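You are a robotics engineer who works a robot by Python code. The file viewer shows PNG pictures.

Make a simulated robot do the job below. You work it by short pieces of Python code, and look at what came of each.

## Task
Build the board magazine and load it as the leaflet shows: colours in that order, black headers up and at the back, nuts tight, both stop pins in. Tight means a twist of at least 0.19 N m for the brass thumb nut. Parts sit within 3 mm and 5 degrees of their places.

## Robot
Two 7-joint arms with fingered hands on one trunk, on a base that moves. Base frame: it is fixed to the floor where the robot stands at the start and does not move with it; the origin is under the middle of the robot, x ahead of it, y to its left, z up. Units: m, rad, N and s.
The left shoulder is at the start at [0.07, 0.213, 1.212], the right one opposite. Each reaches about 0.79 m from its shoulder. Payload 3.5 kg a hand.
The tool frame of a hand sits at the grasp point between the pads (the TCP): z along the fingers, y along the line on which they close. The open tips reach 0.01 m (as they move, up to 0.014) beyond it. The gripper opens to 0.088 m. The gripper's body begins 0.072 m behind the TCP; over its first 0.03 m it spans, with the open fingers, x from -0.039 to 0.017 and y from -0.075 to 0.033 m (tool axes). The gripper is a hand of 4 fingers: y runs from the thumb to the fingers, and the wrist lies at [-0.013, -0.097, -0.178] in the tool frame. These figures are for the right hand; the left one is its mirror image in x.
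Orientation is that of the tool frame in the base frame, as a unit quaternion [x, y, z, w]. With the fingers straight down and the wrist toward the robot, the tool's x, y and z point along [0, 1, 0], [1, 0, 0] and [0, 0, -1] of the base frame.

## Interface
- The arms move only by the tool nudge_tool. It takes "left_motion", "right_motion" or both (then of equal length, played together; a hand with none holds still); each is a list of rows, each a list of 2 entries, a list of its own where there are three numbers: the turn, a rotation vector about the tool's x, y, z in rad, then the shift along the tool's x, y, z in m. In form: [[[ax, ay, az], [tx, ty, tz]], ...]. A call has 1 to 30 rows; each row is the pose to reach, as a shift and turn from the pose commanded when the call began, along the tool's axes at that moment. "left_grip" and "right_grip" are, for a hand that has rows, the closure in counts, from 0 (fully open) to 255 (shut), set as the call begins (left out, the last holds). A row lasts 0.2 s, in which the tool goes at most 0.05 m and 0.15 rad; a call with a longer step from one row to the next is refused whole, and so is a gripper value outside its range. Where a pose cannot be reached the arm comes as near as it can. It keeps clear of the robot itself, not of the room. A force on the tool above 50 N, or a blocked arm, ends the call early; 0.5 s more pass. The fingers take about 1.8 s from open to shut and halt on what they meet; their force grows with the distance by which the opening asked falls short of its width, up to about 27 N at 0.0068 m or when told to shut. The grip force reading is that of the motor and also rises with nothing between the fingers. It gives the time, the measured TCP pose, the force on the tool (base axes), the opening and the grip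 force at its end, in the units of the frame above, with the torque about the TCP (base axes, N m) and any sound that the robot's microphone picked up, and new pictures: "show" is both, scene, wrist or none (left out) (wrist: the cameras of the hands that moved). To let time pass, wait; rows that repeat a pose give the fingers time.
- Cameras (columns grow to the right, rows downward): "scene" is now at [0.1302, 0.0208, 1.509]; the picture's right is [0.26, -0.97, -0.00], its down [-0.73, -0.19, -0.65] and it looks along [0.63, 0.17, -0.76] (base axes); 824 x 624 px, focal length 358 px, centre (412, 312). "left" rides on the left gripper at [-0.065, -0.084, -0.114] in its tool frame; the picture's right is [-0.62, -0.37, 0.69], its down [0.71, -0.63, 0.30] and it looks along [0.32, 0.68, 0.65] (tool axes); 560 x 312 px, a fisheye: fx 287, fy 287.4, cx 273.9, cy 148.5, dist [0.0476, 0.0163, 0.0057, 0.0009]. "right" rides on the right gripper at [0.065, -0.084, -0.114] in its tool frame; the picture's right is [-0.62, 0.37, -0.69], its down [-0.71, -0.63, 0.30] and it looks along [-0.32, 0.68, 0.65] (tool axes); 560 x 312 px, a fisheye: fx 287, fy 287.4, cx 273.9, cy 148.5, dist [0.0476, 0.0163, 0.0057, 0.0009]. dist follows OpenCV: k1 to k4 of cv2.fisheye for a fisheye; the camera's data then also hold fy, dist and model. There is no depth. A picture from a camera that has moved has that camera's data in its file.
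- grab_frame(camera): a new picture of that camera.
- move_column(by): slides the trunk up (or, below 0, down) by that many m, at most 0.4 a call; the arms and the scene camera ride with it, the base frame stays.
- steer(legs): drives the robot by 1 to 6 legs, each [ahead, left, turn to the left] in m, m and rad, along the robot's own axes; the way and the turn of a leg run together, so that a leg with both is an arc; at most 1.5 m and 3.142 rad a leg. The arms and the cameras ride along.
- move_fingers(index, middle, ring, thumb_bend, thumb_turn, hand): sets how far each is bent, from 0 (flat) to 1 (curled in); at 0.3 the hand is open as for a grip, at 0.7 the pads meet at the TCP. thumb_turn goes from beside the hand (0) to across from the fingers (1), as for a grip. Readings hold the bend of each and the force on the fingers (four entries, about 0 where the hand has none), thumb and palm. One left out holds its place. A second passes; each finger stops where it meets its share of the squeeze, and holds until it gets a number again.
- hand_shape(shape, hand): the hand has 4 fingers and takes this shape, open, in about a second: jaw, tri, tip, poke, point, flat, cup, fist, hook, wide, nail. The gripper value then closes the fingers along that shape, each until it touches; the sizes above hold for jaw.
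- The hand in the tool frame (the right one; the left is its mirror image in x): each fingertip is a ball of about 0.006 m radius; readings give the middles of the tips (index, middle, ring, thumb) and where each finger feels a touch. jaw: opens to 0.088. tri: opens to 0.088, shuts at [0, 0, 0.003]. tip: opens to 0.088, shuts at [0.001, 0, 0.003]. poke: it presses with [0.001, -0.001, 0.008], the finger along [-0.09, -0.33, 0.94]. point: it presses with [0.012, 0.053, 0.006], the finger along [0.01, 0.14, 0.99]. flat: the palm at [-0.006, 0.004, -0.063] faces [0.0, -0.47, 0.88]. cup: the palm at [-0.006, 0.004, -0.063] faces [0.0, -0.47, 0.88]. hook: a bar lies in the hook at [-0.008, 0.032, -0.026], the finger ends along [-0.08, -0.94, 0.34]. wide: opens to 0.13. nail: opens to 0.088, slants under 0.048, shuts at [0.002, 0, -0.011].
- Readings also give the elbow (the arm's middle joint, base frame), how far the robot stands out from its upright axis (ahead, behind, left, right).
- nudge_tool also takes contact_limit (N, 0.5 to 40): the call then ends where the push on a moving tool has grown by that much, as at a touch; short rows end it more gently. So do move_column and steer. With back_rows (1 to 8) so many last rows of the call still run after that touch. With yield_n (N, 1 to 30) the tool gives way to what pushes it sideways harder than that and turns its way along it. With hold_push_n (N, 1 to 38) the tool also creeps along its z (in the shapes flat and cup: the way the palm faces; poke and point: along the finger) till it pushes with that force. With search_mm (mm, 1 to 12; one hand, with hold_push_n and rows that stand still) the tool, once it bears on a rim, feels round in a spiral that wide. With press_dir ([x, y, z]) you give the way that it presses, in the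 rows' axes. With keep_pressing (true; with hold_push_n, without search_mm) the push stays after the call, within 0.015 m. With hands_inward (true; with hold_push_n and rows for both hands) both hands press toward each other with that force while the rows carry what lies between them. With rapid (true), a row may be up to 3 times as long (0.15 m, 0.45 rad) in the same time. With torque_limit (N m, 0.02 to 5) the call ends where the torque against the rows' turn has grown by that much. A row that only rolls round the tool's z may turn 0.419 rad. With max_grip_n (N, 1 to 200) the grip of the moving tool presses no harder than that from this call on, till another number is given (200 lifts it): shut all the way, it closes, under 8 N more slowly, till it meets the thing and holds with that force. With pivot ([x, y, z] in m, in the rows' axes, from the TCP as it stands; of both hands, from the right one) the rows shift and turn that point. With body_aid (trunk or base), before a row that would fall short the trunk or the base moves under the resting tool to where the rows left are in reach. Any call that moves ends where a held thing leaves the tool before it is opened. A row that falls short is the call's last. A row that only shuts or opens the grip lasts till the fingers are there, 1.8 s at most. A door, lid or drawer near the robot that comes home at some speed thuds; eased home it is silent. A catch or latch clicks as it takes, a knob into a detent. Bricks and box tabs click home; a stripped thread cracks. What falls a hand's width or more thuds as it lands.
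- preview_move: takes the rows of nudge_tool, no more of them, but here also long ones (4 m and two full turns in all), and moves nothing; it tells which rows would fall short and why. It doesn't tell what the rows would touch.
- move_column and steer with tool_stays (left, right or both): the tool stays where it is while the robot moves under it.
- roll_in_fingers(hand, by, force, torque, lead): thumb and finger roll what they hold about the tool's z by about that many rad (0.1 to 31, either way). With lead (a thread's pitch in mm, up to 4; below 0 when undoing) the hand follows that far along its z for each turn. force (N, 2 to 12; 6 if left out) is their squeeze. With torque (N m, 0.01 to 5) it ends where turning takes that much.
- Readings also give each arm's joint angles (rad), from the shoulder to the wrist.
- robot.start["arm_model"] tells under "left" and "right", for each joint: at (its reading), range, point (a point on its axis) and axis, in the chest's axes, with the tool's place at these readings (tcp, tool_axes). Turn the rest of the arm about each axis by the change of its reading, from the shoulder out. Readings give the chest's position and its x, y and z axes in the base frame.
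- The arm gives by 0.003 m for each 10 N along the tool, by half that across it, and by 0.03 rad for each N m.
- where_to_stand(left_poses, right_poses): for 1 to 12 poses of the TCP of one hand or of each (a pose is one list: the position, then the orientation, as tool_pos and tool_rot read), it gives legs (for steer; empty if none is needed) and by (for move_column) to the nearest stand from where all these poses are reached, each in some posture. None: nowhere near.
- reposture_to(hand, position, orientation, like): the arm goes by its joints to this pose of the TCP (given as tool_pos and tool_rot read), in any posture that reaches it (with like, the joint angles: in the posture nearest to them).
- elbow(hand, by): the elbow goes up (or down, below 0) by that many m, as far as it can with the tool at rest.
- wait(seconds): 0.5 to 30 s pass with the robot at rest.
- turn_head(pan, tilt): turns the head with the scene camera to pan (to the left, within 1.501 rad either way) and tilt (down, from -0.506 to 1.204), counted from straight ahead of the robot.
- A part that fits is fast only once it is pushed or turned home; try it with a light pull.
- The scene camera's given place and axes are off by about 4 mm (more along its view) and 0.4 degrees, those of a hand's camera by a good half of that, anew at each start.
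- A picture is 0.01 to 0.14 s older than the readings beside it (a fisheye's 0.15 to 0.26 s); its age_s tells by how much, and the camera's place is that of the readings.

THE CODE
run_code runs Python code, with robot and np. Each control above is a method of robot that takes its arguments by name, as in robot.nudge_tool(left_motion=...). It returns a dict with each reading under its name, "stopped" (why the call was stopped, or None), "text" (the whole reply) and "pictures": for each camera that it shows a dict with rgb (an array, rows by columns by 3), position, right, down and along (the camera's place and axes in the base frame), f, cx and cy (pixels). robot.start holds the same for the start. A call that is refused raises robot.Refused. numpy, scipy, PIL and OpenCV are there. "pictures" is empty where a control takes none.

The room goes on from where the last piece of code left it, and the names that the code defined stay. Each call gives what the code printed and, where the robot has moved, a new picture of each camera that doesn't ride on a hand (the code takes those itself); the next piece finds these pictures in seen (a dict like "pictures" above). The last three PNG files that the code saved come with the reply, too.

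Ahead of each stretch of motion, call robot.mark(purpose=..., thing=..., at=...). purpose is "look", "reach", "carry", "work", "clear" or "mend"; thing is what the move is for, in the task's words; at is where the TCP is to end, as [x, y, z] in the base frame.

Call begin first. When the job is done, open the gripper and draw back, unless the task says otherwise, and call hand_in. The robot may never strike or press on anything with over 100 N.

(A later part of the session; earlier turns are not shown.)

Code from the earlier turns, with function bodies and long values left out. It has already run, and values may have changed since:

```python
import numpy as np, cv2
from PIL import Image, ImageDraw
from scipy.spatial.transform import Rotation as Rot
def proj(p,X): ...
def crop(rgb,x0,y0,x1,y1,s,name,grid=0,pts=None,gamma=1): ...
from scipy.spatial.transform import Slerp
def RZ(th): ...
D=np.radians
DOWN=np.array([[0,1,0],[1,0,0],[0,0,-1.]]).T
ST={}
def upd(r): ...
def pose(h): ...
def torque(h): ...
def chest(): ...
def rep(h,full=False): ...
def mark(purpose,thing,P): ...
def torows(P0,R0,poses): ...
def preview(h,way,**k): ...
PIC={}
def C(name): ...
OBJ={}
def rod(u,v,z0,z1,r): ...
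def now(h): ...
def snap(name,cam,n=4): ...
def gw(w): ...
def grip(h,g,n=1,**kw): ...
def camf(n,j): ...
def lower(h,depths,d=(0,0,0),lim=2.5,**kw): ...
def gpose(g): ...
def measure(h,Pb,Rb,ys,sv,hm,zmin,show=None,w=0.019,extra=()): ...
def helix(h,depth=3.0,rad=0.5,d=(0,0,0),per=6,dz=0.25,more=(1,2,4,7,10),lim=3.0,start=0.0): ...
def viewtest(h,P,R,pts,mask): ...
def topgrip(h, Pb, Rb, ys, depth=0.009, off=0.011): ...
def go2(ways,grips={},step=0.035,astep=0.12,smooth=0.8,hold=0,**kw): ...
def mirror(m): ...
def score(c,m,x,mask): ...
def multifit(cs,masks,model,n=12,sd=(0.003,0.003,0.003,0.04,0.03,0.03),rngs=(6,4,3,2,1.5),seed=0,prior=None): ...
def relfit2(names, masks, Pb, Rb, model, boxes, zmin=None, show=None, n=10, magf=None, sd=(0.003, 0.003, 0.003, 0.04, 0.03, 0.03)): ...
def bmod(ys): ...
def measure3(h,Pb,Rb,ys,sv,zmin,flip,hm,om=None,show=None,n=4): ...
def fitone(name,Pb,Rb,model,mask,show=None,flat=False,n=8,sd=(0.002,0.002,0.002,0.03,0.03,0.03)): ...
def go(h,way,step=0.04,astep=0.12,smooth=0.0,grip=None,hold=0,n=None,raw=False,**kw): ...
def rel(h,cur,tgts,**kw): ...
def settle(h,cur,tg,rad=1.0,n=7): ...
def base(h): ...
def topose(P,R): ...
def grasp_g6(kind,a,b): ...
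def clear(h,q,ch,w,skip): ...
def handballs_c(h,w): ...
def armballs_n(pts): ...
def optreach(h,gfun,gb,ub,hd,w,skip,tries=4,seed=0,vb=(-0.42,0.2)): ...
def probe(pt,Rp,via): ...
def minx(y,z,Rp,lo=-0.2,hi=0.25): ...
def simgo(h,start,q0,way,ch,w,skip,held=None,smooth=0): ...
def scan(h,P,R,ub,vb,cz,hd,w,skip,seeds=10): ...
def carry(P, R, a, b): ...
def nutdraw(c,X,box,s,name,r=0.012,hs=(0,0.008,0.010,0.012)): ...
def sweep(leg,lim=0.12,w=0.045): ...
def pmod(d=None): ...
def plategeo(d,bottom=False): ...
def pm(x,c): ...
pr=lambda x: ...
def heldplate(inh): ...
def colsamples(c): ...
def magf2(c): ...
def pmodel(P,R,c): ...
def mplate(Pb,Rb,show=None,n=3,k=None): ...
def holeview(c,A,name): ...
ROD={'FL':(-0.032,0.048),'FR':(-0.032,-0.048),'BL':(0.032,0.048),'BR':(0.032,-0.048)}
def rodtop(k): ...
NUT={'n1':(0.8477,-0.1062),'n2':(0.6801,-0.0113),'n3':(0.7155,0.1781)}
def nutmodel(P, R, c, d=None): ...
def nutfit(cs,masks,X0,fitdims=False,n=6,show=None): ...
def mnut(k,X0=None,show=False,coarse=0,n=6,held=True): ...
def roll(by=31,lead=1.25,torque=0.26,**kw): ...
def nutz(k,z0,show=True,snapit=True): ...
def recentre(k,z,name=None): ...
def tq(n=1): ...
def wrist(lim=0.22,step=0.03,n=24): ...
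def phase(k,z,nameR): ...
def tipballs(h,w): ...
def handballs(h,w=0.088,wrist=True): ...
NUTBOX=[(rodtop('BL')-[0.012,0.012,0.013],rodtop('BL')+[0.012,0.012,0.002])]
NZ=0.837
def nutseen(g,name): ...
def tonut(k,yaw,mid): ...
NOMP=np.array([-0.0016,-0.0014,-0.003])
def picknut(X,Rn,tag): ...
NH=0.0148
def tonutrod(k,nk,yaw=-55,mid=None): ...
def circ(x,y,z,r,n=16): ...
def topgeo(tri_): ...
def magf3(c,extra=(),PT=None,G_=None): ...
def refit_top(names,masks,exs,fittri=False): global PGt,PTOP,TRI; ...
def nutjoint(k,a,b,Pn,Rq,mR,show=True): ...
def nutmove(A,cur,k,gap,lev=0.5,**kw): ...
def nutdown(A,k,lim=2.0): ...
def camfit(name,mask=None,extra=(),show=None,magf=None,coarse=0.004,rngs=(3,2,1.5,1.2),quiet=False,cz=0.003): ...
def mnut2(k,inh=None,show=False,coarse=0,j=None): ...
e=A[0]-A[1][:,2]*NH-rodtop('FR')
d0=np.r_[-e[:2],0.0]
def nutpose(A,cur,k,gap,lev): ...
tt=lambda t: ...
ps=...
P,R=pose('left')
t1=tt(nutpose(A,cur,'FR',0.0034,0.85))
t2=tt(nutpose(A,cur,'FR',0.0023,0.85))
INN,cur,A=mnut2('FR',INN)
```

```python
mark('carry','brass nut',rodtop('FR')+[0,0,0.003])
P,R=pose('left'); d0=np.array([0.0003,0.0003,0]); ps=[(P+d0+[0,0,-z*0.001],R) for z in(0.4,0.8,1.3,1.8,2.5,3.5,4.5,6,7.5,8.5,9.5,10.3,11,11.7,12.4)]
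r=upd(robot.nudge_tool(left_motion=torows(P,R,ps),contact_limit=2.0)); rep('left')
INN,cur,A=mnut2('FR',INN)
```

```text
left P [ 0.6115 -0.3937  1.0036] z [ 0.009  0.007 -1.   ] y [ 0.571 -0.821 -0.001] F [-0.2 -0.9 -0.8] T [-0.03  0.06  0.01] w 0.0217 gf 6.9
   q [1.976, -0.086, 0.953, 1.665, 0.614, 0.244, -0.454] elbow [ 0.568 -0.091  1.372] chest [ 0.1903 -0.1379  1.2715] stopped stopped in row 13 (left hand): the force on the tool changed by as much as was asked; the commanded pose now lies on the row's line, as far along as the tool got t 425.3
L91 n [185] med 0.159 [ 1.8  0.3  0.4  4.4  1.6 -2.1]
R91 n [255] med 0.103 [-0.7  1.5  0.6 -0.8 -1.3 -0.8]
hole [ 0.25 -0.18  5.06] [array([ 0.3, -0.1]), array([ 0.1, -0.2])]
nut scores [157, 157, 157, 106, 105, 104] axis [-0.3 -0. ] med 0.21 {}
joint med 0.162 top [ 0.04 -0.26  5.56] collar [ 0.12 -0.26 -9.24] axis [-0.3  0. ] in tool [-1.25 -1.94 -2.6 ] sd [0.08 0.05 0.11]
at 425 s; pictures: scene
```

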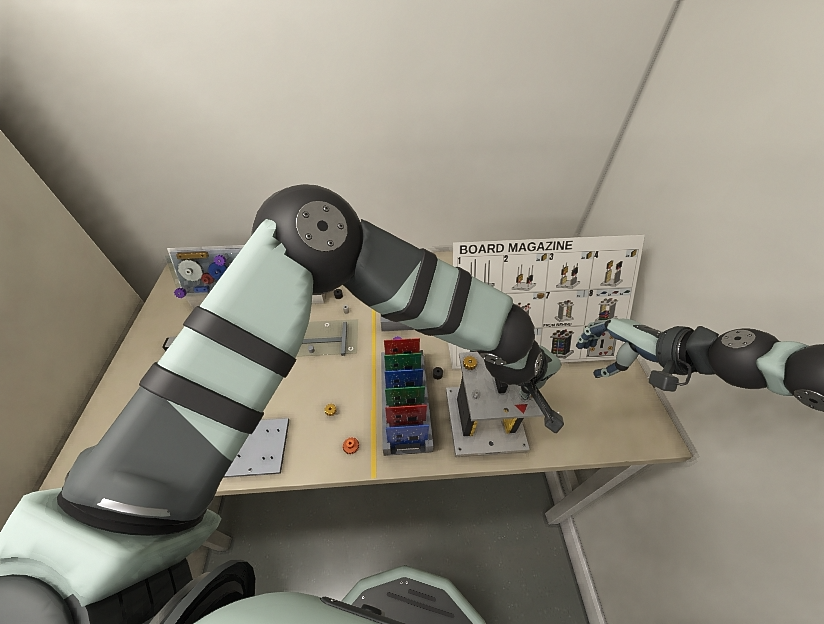

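```python
mark('work','brass nut',rodtop('FR'))
r,d=roll(by=25,lead=1.0,torque=0.26); zz=nutz('FR',0.0056-0.003)
```

```text
[] ['fingers rolled: 18.815', 'strokes: 30'] stopped None dt 59.3
left P [ 0.6115 -0.3918  1.003 ] z [ 0.009  0.007 -1.   ] y [ 0.571 -0.821 -0.001] F [-0.7 -0.3  0.3] T [0.02 0.02 0.  ] w 0.0284 gf 0.1
   q [1.972, -0.087, 0.951, 1.663, 0.613, 0.246, -0.454] elbow [ 0.566 -0.091  1.371] chest [ 0.1908 -0.1383  1.2718] stopped None t 484.6
moved [ 0.3871  1.2076 -0.5629] turn [ 0.  -0.  -0.1]
nut FR top over rod end mm 1.51 xy [ 0.26 -0.34] rib phase 20.9 [121, 121, 121, 121, 121, 121]
at 485 s; pictures: scene, a.png
```

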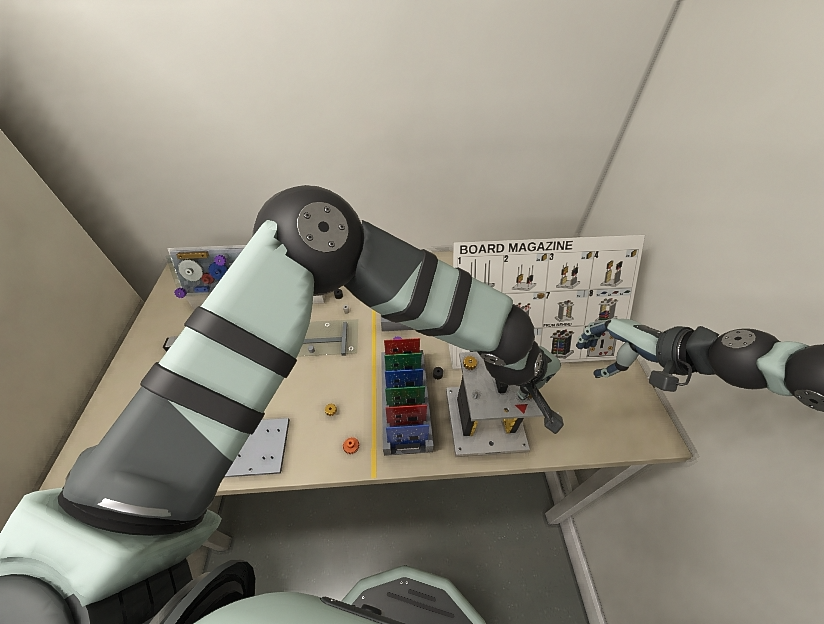

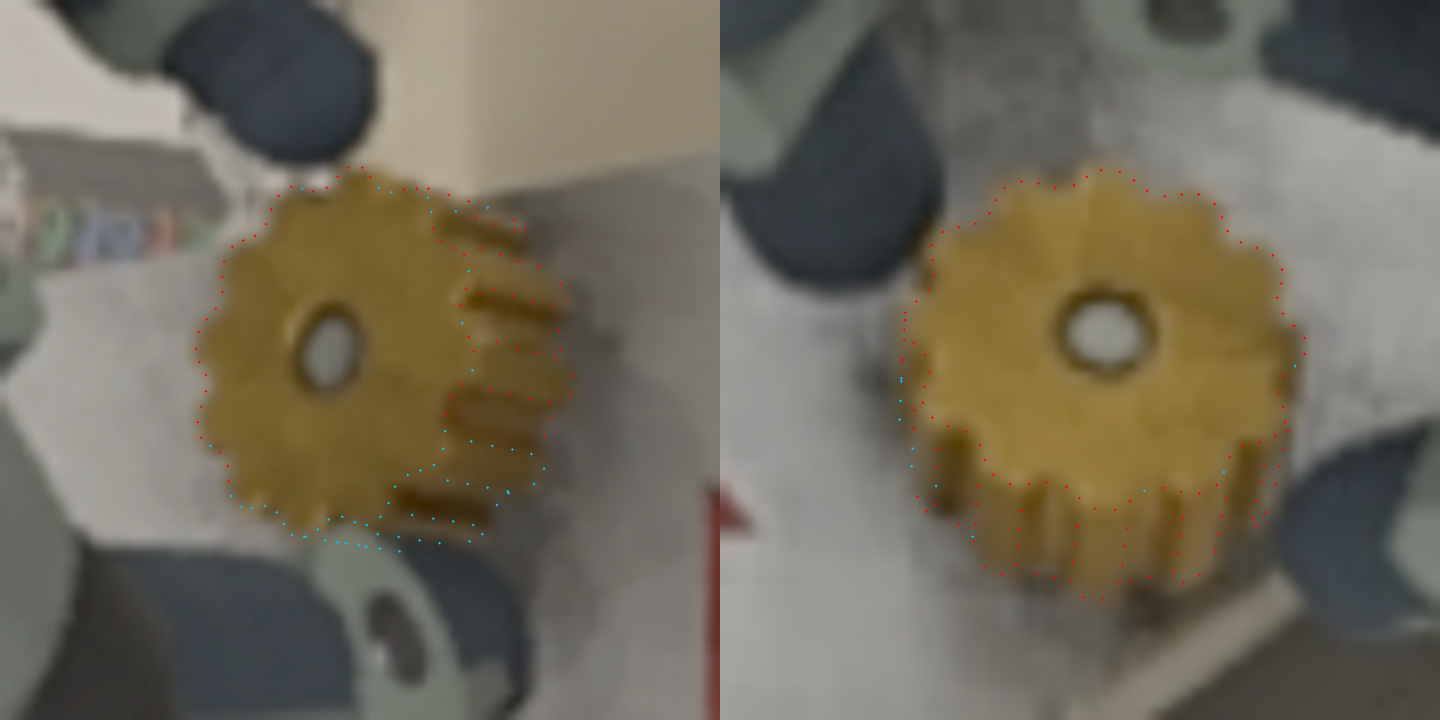

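```python
def tighten(k,z,lim=0.26):
    dt=recentre(k,z); print(dt*1000); assert np.abs(dt).max()<0.006
    upd(robot.nudge_tool(left_motion=[[[0,0,0],[float(a) for a in dt]]]*2))
    grip('left',255,n=2,max_grip_n=200); rep('left'); print(ST['left_finger forces'],ST.get('left_touch'))
    snap('Ra','right',4); phase(k,z,'Ra')
    r=wrist(lim,0.04,24); snap('Rb','right',4); phase(k,z,'Rb')
    u,v=proj(C('Rb'),rodtop(k)); Image.fromarray(np.hstack([crop(PIC[q]['rgb'],max(0,int(u)-35),int(v)-30,max(0,int(u)-35)+70,int(v)+35,10,None,gamma=0.7) for q in('Ra','Rb')])).save('b.png')
tighten('FR',0.0015)
```

```text
nut in tool [-1.77 -2.14  0.28] axis [ 0.011 -0.002 -1.   ]
[ 0.131  -0.4417  3.8752]
left P [ 0.6097 -0.3914  0.9981] z [ 0.009  0.007 -1.   ] y [ 0.571 -0.821 -0.001] F [-1.   0.8 -0.7] T [-0.02 -0.03 -0.05] w 0.0174 gf 26.2
   q [1.963, -0.089, 0.946, 1.665, 0.606, 0.255, -0.456] elbow [ 0.567 -0.092  1.369] chest [ 0.191  -0.1383  1.2718] stopped None t 486.6
[24.6, 0.0, 0.0, 0.0, 25.5, 0.0] [[0.0004, 0.0134, 0.0031], None, None, [0.0007, -0.0108, 0.0019]]
Ra phase 21.0 z 1.59 64
left P [ 0.6127 -0.3939  0.9988] z [ 0.013  0.006 -1.   ] y [-0.33  -0.944 -0.01 ] F [ 0.8  2.5 -0.5] T [-0.   -0.03  0.23] w 0.0174 gf 26.5
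   q [1.922, -0.042, 0.756, 1.395, 0.087, -0.428, -1.356] elbow [ 0.58  -0.076  1.352] chest [ 0.1917 -0.1368  1.2715] stopped None t 493.4
[23.8, 0.1, 0.0, 0.0, 26.5, 0.1] [[-0.0003, 0.0128, 0.0032], None, None, [-0.0016, -0.0123, 0.0014]] [[-0.0003, 0.0156, 0.0029], [-0.0029, -0.0146, 0.0019]]
[]
turned [-0.002  0.004  0.944] dt 6.8
Rb phase 12.2 z 1.44 31
at 493 s; pictures: scene, b.png
```

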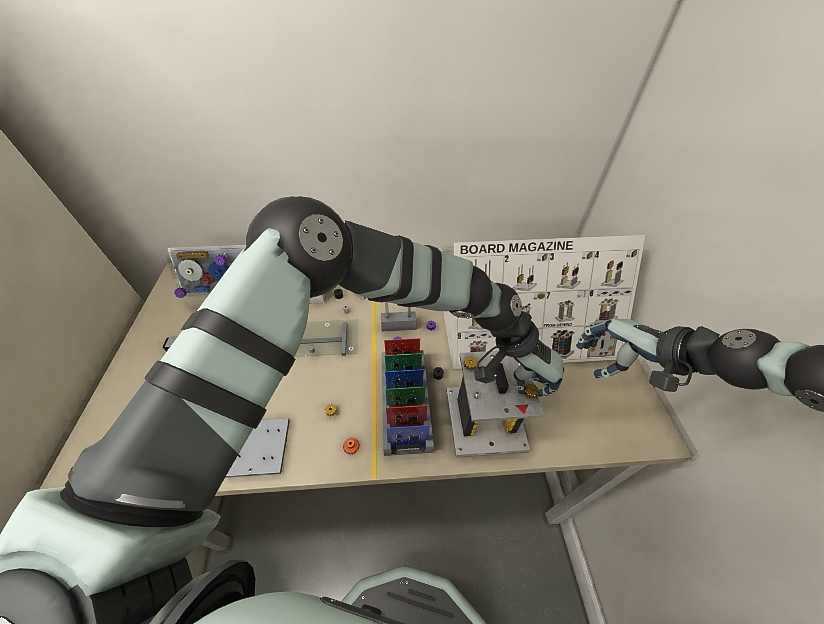

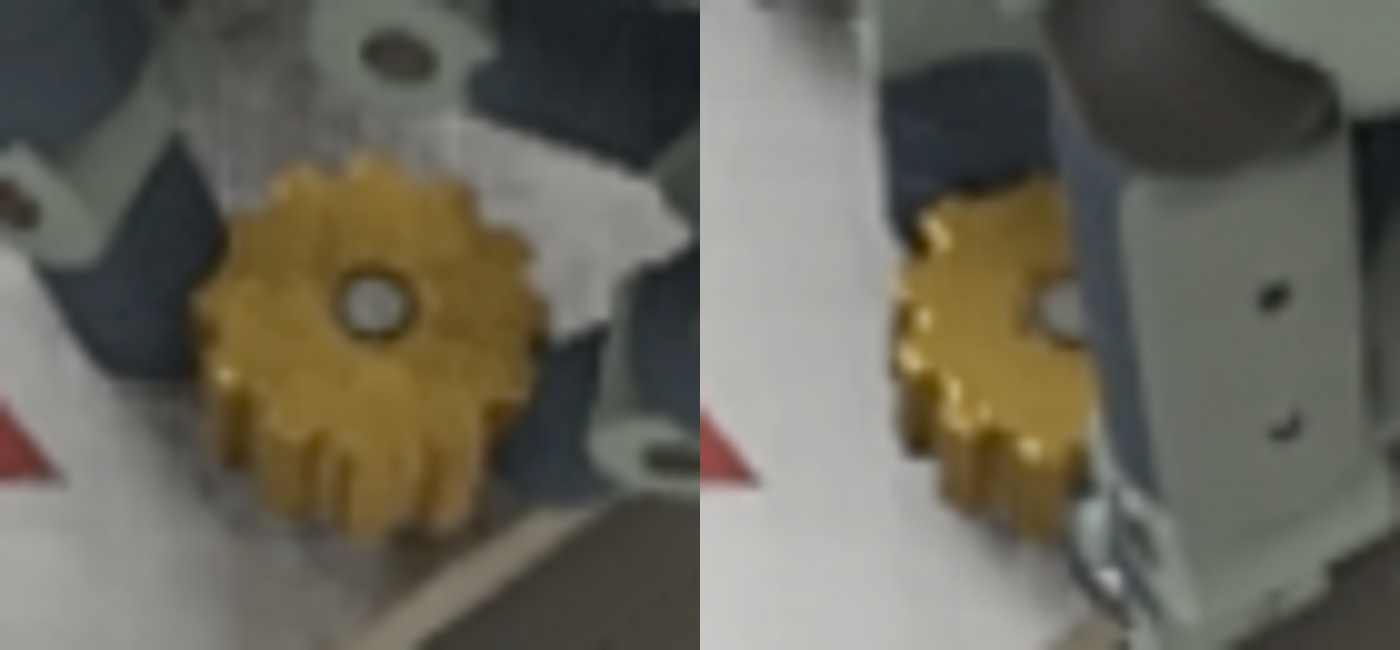

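```python
print([l for l in ST['text'].split('\n') if 'allow' in l])
r=wrist(0.05,0.025,16); snap('Rc','right',4); phase('FR',0.0015,'Rc')
```

```text
["left joints allow a turn about the tool's z of: [1.047, -1.745]"]
left P [ 0.6122 -0.3923  0.9979] z [ 0.003  0.012 -1.   ] y [-0.487 -0.873 -0.012] F [ 0.   2.3 -0.4] T [-0.02  0.02  0.24] w 0.0175 gf 27.0
   q [1.897, -0.077, 0.723, 1.29, 0.031, -0.6, -1.463] elbow [ 0.577 -0.087  1.346] chest [ 0.1916 -0.137   1.2714] stopped stopped in row 8 (left hand): the torque grew by the amount asked; the commanded pose is now the measured one t 496.0
[26.5, 0.1, 0.0, 0.1, 28.6, 0.0] [[-0.001, 0.0127, 0.0029], None, None, [-0.0005, -0.0123, 0.0016]] [[-0.0003, 0.0156, 0.0029], [-0.0024, -0.0149, 0.0023]]
['stopped in row 8 (left hand): the torque grew by the amount asked; the commanded pose is now the measured one']
turned [ 0.001 -0.011  0.172] dt 2.6
Rc phase 1.4 z 1.09 25
at 496 s; pictures: scene
```

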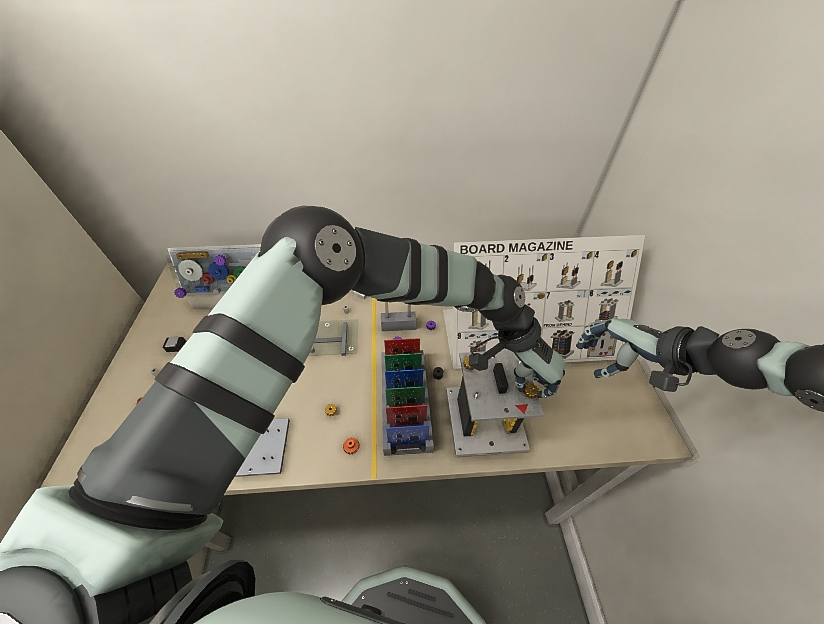

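```python
def tqread(n=3):
    o=[torque('left')[2]]
    for _ in range(n): upd(robot.wait(seconds=0.5)); o.append(torque('left')[2])
    print('torque',np.round(o,3),'mean',round(float(np.mean(o)),3)); return np.mean(o)
tqread(3)
```

```text
torque [0.24 0.27 0.24 0.3 ] mean 0.263
at 498 s; pictures: scene
```

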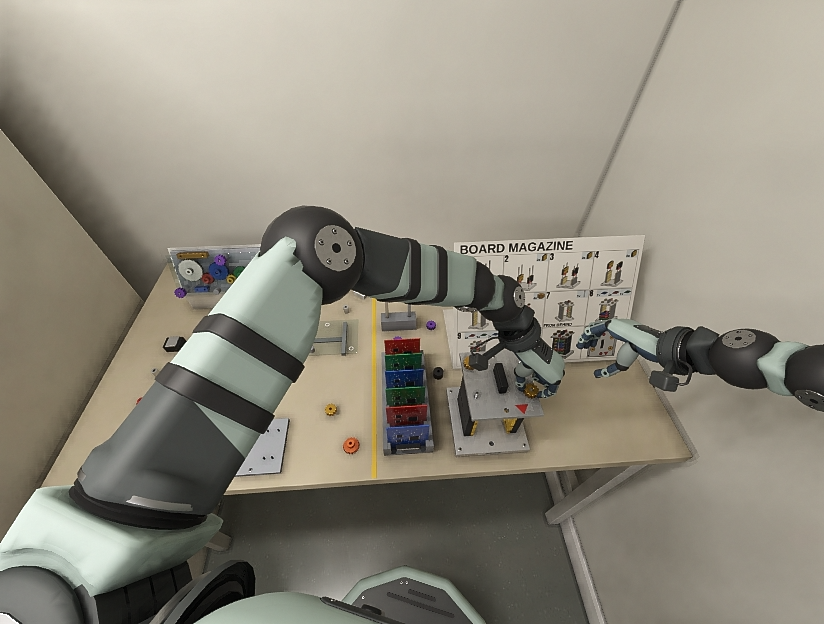

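```python
NUTBOX.append((rodtop('FR')-[0.012,0.012,0.013],rodtop('FR')+[0.012,0.012,0.002])); OBJ['nutFR']=rod(*rodtop('FR')[:2],0.989,1.004,0.0125)
mark('clear','brass nut',pose('left')[0]+[0,0,0.035]); grip('left',gw(0.038)); print(ST['left_gripper_width'],torque('left'))
def tonut(k,yaw,mid):
    Rn=RZ(D(yaw))@DOWN; g=np.r_[NUT[k],NZ]; P,R=pose('left'); T2=g-Rn@NOMP; Rm=Slerp([0,1],Rot.from_matrix([R,Rn]))
    way=[(P+[0,0.0,0.04],R)]+[(np.array(m),Rm((i+1)/(len(mid)+0.5)).as_matrix()) for i,m in enumerate(mid)]+[(T2+[0,0,0.11],Rn),(T2+[0,0,0.04],Rn)]
    q2,me,mm,res,pts=simgo('left',(P,R),ST['left_joint angles'],way+[(T2,Rn)],chest(),0.04,['table',k,'tplate','colL','colR']+['rod'+a for a in ROD],smooth=0.7)
    print(k,yaw,q2.round(2),me,mm,{k:v for k,v in res.items() if v[0]<0.025}); t=preview('left',way+[(T2,Rn)]); assert t.startswith('every row'),t
    assert me<0.001 and q2[0]<2.3 and min([v[0] for v in res.values()]+[1])>0.003
    mark('reach','brass nut',T2); go('left',way,step=0.035,smooth=0.7,grip=gw(0.04),raw=True,hold=1); rep('left'); return g,Rn
P,R=pose('left'); g,Rn=tonut('n2',-55,[P+[0.01,0.05,0.055],np.array([0.66,-0.17,1.03])])
X=nutseen(g,'Ln2a')
```

```text
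0.0391 [-0.0326 -0.0306  0.    ]
n2 -55 [ 1.71  0.92  0.34  1.8  -0.21  0.17 -1.56] 0.0 0.33 {'thandle': (0.013, 0.03, [-0.0, -0.03, 0.0]), 'nutFR': (0.011, 0.03, [-0.0, 0.03, 0.0])}
left P [ 0.6829 -0.0141  0.8737] z [ 0.001 -0.01  -1.   ] y [ 0.57  -0.822  0.009] F [-0.2 -0.2  0.6] T [ 0.02 -0.02  0.02] w 0.0402 gf 0.1
   q [1.892, 0.967, 0.272, 1.923, -0.127, 0.168, -1.553] elbow [0.562 0.216 1.3  ] chest [ 0.1912 -0.1354  1.2725] stopped None t 503.8
nut [ 0.6791 -0.013   0.837 ] in tool [-0.99 -4.43 37.06]
at 504 s; pictures: scene, a.png
```

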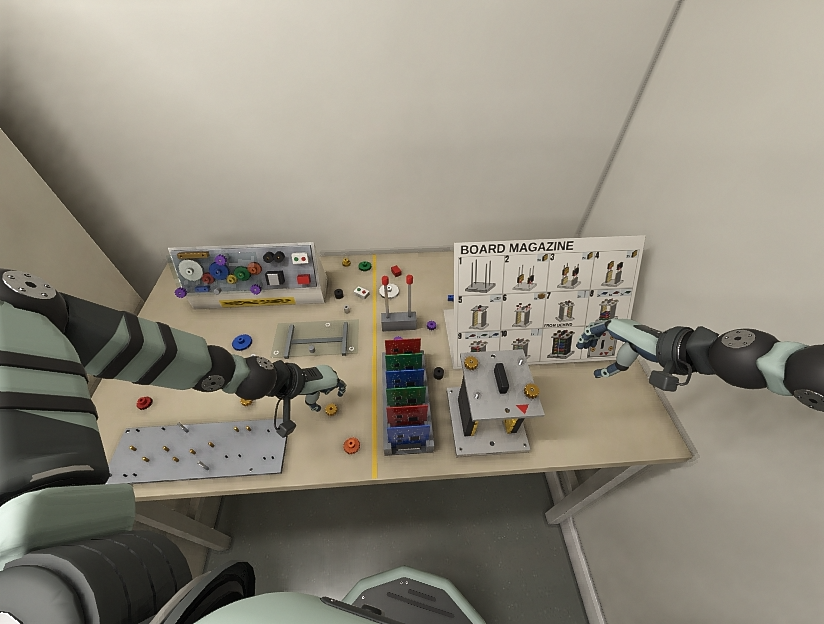

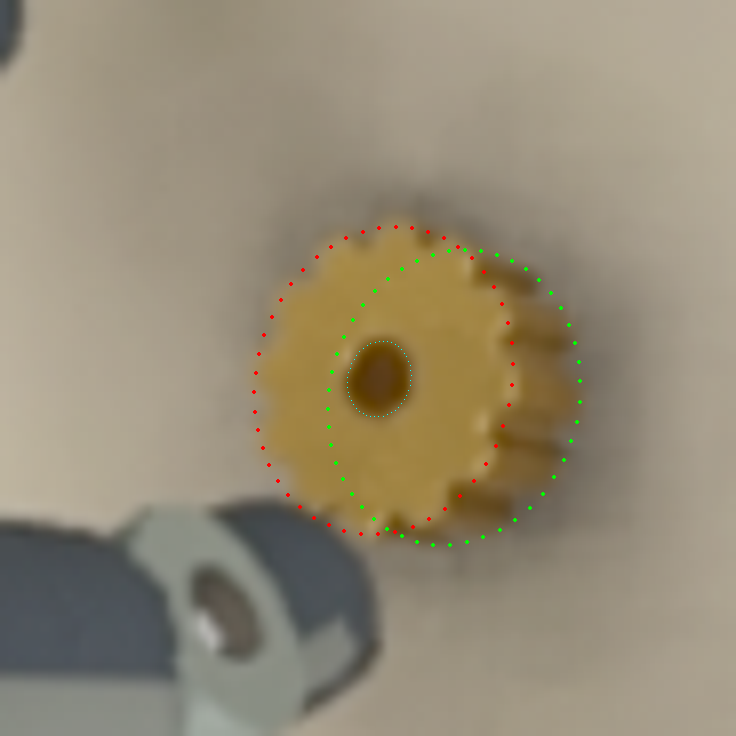

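```python
import inspect,time
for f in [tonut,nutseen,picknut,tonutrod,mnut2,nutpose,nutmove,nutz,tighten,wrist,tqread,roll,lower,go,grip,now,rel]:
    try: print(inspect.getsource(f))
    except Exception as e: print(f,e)
print(X,Rn,NUT,NUTBOX)
```

```text
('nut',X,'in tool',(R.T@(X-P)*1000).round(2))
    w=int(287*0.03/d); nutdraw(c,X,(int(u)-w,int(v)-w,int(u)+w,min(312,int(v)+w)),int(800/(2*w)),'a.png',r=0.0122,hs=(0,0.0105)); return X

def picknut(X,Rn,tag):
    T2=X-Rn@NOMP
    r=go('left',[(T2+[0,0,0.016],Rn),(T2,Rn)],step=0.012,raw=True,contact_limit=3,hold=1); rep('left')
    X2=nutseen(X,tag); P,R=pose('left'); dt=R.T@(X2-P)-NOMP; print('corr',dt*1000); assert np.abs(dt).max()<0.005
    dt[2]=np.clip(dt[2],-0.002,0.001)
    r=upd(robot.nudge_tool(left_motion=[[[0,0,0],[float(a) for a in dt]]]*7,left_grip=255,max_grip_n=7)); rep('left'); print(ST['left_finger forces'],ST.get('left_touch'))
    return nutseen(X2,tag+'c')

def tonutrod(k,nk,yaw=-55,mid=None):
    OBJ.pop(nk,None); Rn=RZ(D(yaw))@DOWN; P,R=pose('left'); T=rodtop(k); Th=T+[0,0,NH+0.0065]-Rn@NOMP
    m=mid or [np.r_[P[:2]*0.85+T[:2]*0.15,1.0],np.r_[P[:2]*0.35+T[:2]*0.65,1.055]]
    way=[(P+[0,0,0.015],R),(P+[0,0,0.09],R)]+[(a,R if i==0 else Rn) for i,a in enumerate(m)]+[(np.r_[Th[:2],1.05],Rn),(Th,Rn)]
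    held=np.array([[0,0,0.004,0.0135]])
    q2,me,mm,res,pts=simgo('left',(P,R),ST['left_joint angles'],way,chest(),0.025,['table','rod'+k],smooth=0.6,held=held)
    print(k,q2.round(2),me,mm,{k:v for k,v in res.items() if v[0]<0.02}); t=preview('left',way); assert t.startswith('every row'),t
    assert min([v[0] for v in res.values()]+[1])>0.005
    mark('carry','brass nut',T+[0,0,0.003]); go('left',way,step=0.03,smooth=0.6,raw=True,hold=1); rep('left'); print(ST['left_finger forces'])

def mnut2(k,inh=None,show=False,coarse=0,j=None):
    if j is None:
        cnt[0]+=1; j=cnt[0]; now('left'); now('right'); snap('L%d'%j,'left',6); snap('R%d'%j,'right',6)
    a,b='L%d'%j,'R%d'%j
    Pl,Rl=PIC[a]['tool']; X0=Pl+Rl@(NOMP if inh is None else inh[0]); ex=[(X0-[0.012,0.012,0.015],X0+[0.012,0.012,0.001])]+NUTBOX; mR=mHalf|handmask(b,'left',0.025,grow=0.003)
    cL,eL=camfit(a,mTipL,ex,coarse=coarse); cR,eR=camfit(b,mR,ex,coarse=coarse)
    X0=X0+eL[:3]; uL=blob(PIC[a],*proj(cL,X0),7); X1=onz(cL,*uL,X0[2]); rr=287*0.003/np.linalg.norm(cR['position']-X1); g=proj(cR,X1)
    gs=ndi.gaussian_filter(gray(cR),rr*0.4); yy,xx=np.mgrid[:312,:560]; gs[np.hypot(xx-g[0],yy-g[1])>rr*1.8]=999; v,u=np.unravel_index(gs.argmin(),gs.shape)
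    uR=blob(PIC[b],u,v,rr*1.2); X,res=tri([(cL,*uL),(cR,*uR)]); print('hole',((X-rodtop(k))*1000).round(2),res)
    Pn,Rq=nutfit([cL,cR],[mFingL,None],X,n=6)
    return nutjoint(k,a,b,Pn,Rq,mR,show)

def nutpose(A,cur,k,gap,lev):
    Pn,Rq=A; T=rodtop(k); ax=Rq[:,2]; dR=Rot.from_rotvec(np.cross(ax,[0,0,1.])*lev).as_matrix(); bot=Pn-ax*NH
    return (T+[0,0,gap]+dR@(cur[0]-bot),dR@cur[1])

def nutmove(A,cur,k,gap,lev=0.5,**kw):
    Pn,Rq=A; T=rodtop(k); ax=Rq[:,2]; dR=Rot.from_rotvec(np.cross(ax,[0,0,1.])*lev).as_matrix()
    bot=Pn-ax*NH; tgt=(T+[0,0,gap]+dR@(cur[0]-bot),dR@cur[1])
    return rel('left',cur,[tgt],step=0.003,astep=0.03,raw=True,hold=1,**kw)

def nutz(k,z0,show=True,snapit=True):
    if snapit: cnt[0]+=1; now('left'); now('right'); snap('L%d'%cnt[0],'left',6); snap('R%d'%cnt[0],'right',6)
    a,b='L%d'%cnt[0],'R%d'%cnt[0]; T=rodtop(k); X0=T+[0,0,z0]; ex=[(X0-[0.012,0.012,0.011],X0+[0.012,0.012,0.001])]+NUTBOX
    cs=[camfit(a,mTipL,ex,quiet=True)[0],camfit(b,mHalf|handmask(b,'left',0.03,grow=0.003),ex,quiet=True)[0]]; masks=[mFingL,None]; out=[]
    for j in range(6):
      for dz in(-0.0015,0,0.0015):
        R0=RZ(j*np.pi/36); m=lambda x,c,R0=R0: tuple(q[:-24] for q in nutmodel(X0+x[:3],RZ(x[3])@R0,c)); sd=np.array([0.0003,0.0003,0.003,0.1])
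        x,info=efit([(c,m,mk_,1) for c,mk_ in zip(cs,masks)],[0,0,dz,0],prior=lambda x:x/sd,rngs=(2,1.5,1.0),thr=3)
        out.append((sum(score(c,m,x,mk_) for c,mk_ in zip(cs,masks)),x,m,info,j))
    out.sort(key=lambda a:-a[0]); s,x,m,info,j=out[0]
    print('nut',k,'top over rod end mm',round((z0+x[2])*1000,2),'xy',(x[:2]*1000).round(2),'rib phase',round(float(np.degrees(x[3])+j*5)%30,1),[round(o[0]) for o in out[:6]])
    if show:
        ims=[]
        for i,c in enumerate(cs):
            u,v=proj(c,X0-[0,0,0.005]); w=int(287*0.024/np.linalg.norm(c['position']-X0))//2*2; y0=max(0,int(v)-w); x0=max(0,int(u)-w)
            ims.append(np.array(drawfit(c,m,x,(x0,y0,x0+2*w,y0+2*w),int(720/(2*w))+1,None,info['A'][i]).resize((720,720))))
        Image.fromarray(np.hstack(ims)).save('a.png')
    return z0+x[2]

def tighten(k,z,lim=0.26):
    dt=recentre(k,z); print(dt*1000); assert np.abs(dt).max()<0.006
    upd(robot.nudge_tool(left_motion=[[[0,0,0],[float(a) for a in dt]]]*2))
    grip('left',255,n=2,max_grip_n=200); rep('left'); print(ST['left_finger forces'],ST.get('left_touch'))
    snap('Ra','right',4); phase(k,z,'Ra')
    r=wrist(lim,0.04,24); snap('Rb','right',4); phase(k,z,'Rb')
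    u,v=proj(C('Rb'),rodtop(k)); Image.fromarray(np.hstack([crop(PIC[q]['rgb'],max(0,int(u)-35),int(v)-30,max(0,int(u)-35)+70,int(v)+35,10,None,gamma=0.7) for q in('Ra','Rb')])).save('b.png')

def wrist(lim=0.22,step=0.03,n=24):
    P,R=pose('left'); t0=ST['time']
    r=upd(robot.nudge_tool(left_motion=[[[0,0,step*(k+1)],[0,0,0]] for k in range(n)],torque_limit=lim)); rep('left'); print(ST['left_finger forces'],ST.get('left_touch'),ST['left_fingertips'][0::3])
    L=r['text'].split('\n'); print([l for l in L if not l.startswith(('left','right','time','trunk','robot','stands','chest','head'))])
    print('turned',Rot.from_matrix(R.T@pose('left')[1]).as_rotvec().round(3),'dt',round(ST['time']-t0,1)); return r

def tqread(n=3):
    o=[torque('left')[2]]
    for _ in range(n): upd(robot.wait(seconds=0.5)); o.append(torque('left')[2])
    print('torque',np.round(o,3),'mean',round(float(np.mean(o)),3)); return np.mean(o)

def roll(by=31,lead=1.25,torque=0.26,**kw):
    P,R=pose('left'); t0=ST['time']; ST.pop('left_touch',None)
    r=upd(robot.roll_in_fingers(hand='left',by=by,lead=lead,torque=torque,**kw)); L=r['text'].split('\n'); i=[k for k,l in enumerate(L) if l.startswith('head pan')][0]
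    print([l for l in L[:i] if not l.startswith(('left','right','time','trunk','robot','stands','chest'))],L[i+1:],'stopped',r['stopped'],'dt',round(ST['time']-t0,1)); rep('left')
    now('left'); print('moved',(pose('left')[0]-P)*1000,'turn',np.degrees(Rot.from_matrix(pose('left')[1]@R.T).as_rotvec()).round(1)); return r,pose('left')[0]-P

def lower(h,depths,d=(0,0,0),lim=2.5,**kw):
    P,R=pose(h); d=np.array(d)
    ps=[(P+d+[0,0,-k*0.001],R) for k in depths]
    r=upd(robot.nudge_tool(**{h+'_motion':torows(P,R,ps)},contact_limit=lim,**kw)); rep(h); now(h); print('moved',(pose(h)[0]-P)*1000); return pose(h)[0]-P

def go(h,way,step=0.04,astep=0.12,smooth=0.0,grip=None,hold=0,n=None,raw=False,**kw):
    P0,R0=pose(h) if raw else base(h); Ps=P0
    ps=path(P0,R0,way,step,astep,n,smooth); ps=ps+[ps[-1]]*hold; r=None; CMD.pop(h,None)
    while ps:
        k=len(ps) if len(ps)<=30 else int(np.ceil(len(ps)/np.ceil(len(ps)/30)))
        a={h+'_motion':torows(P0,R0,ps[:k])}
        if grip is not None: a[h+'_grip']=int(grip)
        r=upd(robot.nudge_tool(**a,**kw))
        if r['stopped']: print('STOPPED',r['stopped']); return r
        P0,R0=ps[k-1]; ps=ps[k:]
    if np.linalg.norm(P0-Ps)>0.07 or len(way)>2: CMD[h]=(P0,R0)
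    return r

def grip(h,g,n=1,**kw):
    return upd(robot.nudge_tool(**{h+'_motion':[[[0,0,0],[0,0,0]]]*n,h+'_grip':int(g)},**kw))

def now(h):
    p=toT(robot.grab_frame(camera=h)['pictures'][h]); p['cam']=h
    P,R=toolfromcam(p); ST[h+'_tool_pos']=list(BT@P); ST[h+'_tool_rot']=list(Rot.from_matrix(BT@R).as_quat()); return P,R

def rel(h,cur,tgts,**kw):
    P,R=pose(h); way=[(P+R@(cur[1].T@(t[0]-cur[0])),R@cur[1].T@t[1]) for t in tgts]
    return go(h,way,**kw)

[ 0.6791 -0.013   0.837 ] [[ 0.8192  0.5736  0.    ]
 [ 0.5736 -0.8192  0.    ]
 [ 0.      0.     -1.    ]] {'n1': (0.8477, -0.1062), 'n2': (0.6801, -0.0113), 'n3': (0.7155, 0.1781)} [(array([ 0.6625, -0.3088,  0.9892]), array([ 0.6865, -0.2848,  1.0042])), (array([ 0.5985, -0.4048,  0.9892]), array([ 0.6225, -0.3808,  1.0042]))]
at 504 s; pictures: none, as the robot has not moved
```

```python
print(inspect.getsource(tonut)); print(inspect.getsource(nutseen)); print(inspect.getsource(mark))
print(pose('left'))
X=picknut(X,Rn,'Ln2b')
```

```text
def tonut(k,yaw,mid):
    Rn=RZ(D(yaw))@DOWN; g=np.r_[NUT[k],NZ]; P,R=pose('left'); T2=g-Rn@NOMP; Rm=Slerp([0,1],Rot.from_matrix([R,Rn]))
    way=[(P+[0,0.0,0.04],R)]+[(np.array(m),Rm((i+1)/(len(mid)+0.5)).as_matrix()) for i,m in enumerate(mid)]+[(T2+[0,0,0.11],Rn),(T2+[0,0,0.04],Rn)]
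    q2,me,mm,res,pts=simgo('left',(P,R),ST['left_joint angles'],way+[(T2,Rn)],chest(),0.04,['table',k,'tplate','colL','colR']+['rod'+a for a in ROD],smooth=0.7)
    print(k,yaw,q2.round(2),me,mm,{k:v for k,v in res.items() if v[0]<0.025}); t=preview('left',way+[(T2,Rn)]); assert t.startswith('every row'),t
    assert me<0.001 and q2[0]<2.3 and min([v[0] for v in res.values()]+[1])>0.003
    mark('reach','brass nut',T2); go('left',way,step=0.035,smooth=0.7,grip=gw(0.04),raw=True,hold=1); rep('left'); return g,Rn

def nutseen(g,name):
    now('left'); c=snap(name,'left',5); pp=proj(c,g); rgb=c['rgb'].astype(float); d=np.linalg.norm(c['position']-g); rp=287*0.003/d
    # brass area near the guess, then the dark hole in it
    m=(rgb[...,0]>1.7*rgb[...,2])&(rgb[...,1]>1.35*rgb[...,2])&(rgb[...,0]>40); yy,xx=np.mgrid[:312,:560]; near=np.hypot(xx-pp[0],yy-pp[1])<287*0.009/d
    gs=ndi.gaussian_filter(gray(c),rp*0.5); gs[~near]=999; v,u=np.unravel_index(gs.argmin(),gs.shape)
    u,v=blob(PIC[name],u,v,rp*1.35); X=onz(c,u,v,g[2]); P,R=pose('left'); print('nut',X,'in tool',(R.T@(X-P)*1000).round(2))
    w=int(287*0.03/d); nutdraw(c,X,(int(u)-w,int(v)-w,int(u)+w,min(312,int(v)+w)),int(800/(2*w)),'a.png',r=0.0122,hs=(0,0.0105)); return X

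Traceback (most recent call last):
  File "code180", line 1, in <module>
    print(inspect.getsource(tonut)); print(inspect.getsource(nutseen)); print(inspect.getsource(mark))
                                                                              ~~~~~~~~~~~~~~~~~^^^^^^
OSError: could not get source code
at 504 s; pictures: none, as the robot has not moved
```

```python
print(pose('left'))
X=picknut(X,Rn,'Ln2b')
```

```text
(array([ 0.6823, -0.0156,  0.8741]), array([[ 0.8239,  0.5668,  0.0034],
       [ 0.5668, -0.8238, -0.0116],
       [-0.0038,  0.0114, -0.9999]]))
left P [ 0.6808 -0.011   0.8316] z [ 0.  0. -1.] y [ 0.573 -0.819  0.   ] F [-0.1 -0.4  0.5] T [-0.   -0.01 -0.03] w 0.0402 gf 0.1
   q [1.712, 0.906, 0.314, 1.813, -0.225, 0.183, -1.553] elbow [0.576 0.197 1.271] chest [ 0.1914 -0.1354  1.2725] stopped None t 505.8
nut [ 0.6764 -0.0105  0.837 ] in tool [-2.87 -4.18 -3.41]
corr [-1.2737 -2.7775 -0.4143]
left P [ 0.6791 -0.0079  0.8333] z [ 0.001  0.008 -1.   ] y [ 0.576 -0.817 -0.006] F [-0.5  0.3  0.6] T [-0.04 -0.02  0.01] w 0.0215 gf 7.2
   q [1.719, 0.911, 0.305, 1.822, -0.222, 0.192, -1.559] elbow [0.573 0.201 1.273] chest [ 0.1913 -0.1354  1.2725] stopped None t 507.7
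[6.4, 0.0, 0.0, 0.0, 6.2, 0.1] [[0.0002, 0.013, 0.0036], None, None, [0.0, -0.011, 0.0019]]
nut [ 0.6758 -0.0081  0.837 ] in tool [-1.83 -2.05 -4.58]
at 508 s; pictures: scene, a.png
```

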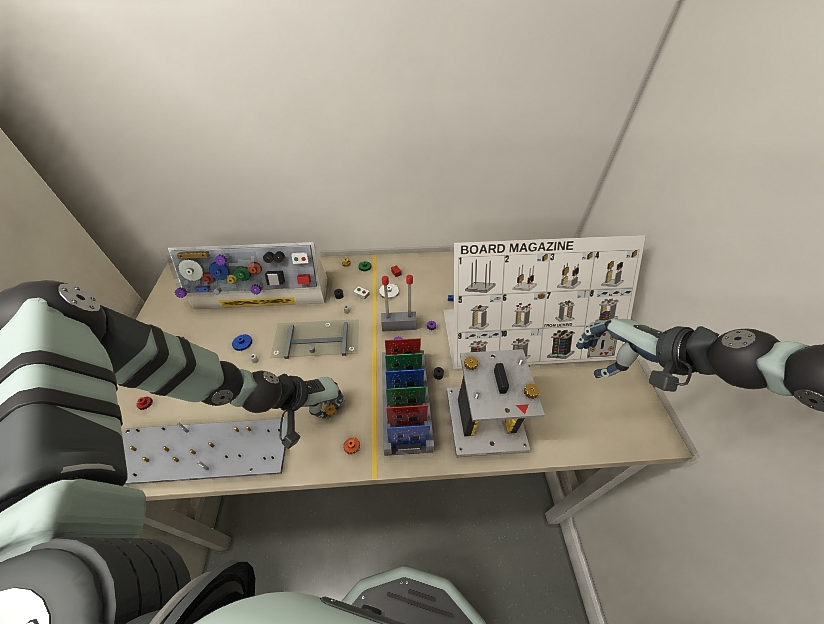

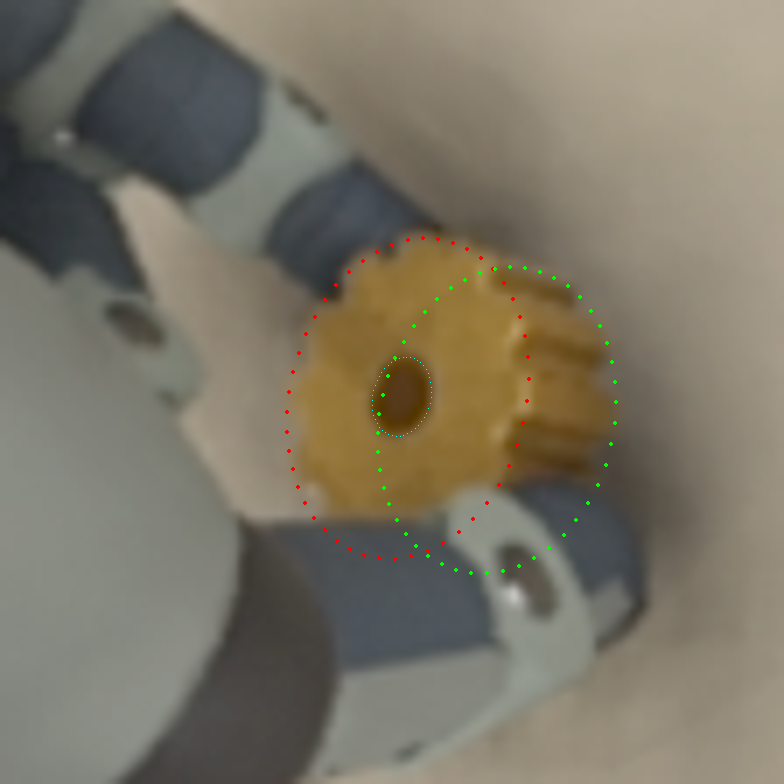

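```python
tonutrod('BR','n2')
INN,cur,A=mnut2('BR',show=True)
```

```text
BR [ 2.01 -0.1   0.79  1.46  0.43  0.03 -0.53] 0.0 0.31 {'tplate': (0.014, 1.0, [0.0, 0.0, 0.0])}
left P [ 0.6796 -0.3943  1.0175] z [-0.004 -0.001 -1.   ] y [ 0.575 -0.818 -0.002] F [ 0.4 -0.4 -0.3] T [-0.   -0.03 -0.01] w 0.02 gf 6.6
   q [2.007, -0.082, 0.805, 1.464, 0.438, 0.037, -0.536] elbow [ 0.566 -0.085  1.377] chest [ 0.1918 -0.137   1.2713] stopped None t 512.8
[5.9, 0.0, 0.1, 0.1, 5.9, 0.0]
L93 n [137] med 0.127 [ 2.  -0.6  1.7 -0.5  9.   0. ]
R93 n [372] med 0.145 [ 0.1  0.9  0.5 -0.6 -1.   1.9]
hole [ 6.19 -2.94 19.16] [array([0.4, 0.1]), array([ 0.2, -0.2])]
nut scores [143, 142, 142, 110, 110, 106] axis [1.73 1.34] med 0.27 {}
joint med 0.171 top [ 5.62 -3.33 19.51] collar [ 4.91 -3.45  4.72] axis [2.8 0.4] in tool [-1.4  -1.5  -3.28] sd [0.16 0.08 0.15]
at 513 s; pictures: scene, a.png, b.png
```

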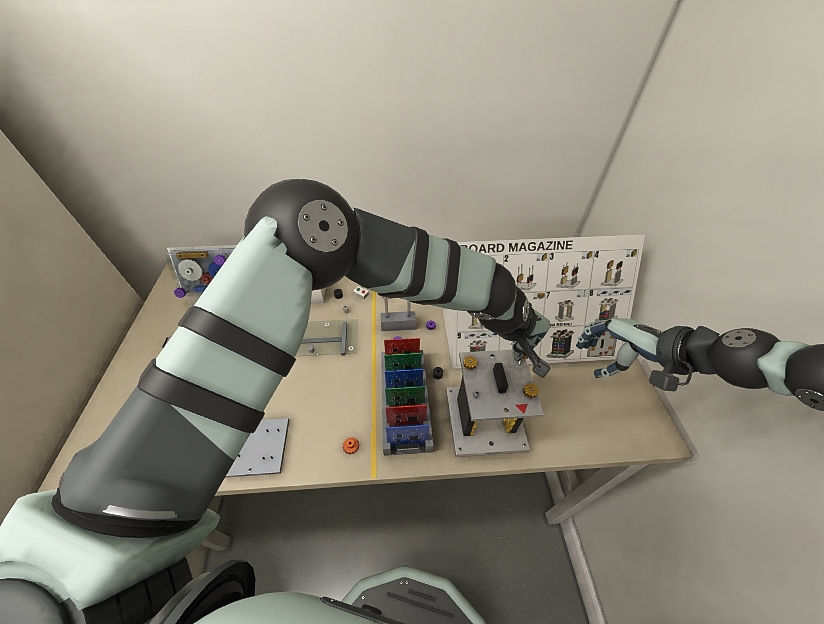

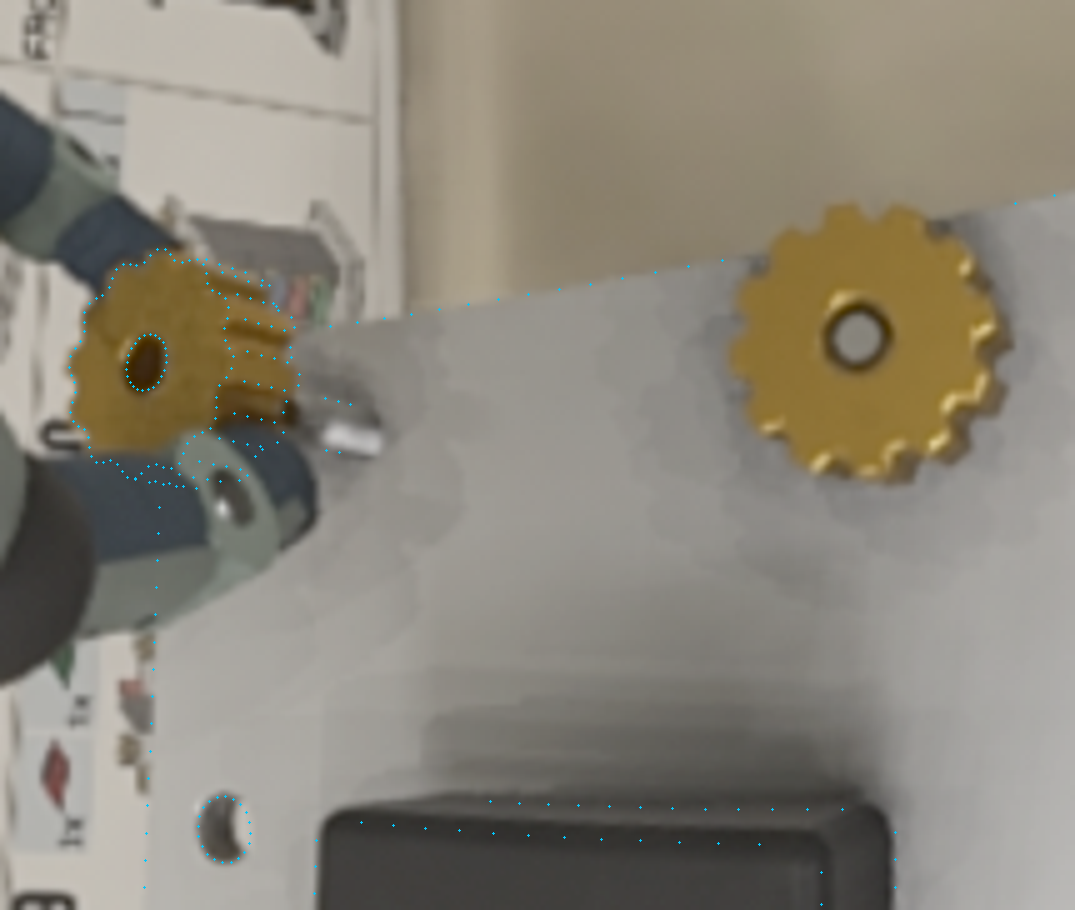

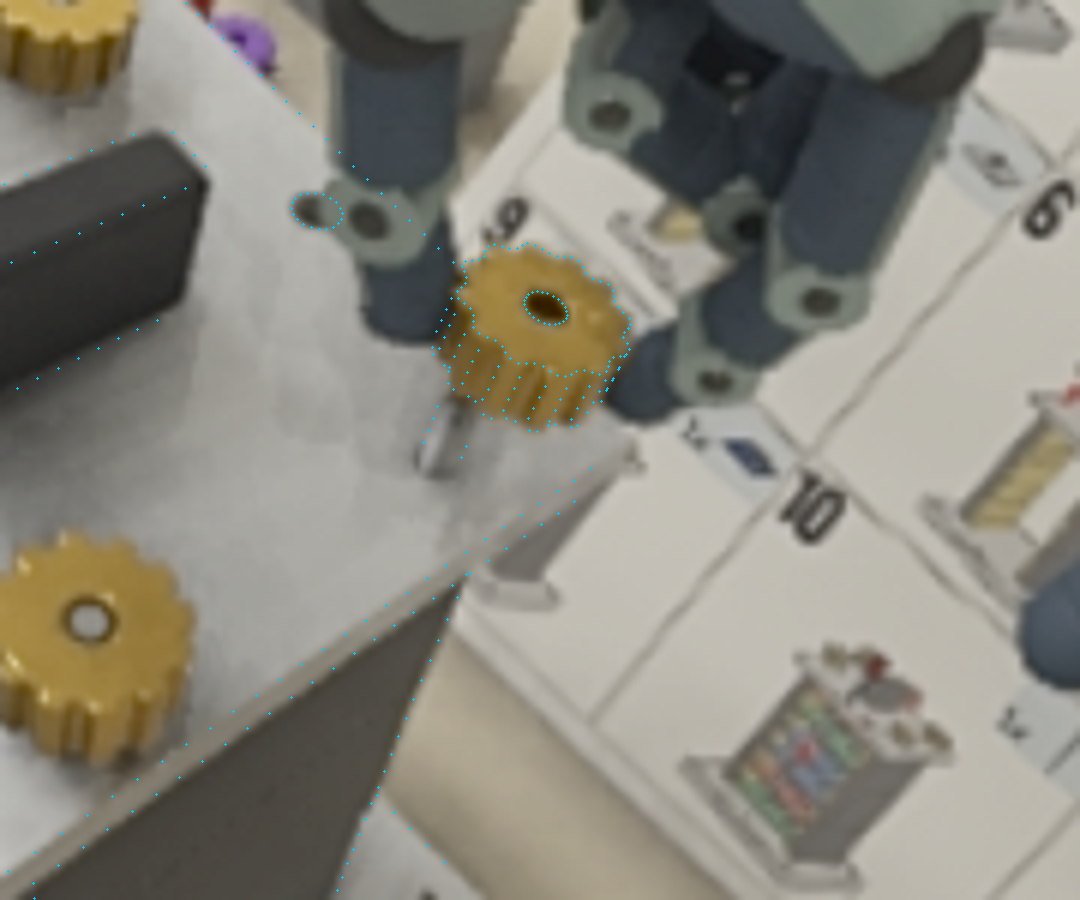

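```python
nutmove(A,cur,'BR',0.0035,lev=0.4); rep('left')
INN,cur,A=mnut2('BR',INN,show=True)
```

```text
left P [ 0.6753 -0.3889  1.0182] z [ 0.013  0.006 -1.   ] y [ 0.575 -0.818  0.003] F [ 0.4  0.2 -0.5] T [ 0.   -0.04 -0.02] w 0.02 gf 6.9
   q [2.025, -0.08, 0.803, 1.508, 0.45, 0.07, -0.524] elbow [ 0.565 -0.083  1.382] chest [ 0.1916 -0.137   1.2713] stopped None t 513.7
L94 n [161] med 0.179 [ 2.9 -1.3  0.5 -0.4  8.9  1.1]
R94 n [359] med 0.134 [ 0.   1.4  0.5 -1.  -0.5  1.6]
hole [ 1.95  2.77 19.66] [array([0.1, 0. ]), array([ 0.1, -0.1])]
nut scores [161, 160, 160, 117, 117, 117] axis [1.67 0.14] med 0.19 {}
joint med 0.162 top [ 1.88  2.57 19.73] collar [1.41 2.59 4.94] axis [ 1.8 -0.1] in tool [-1.33 -1.51 -3.34] sd [0.14 0.07 0.14]
at 514 s; pictures: scene, a.png, b.png
```

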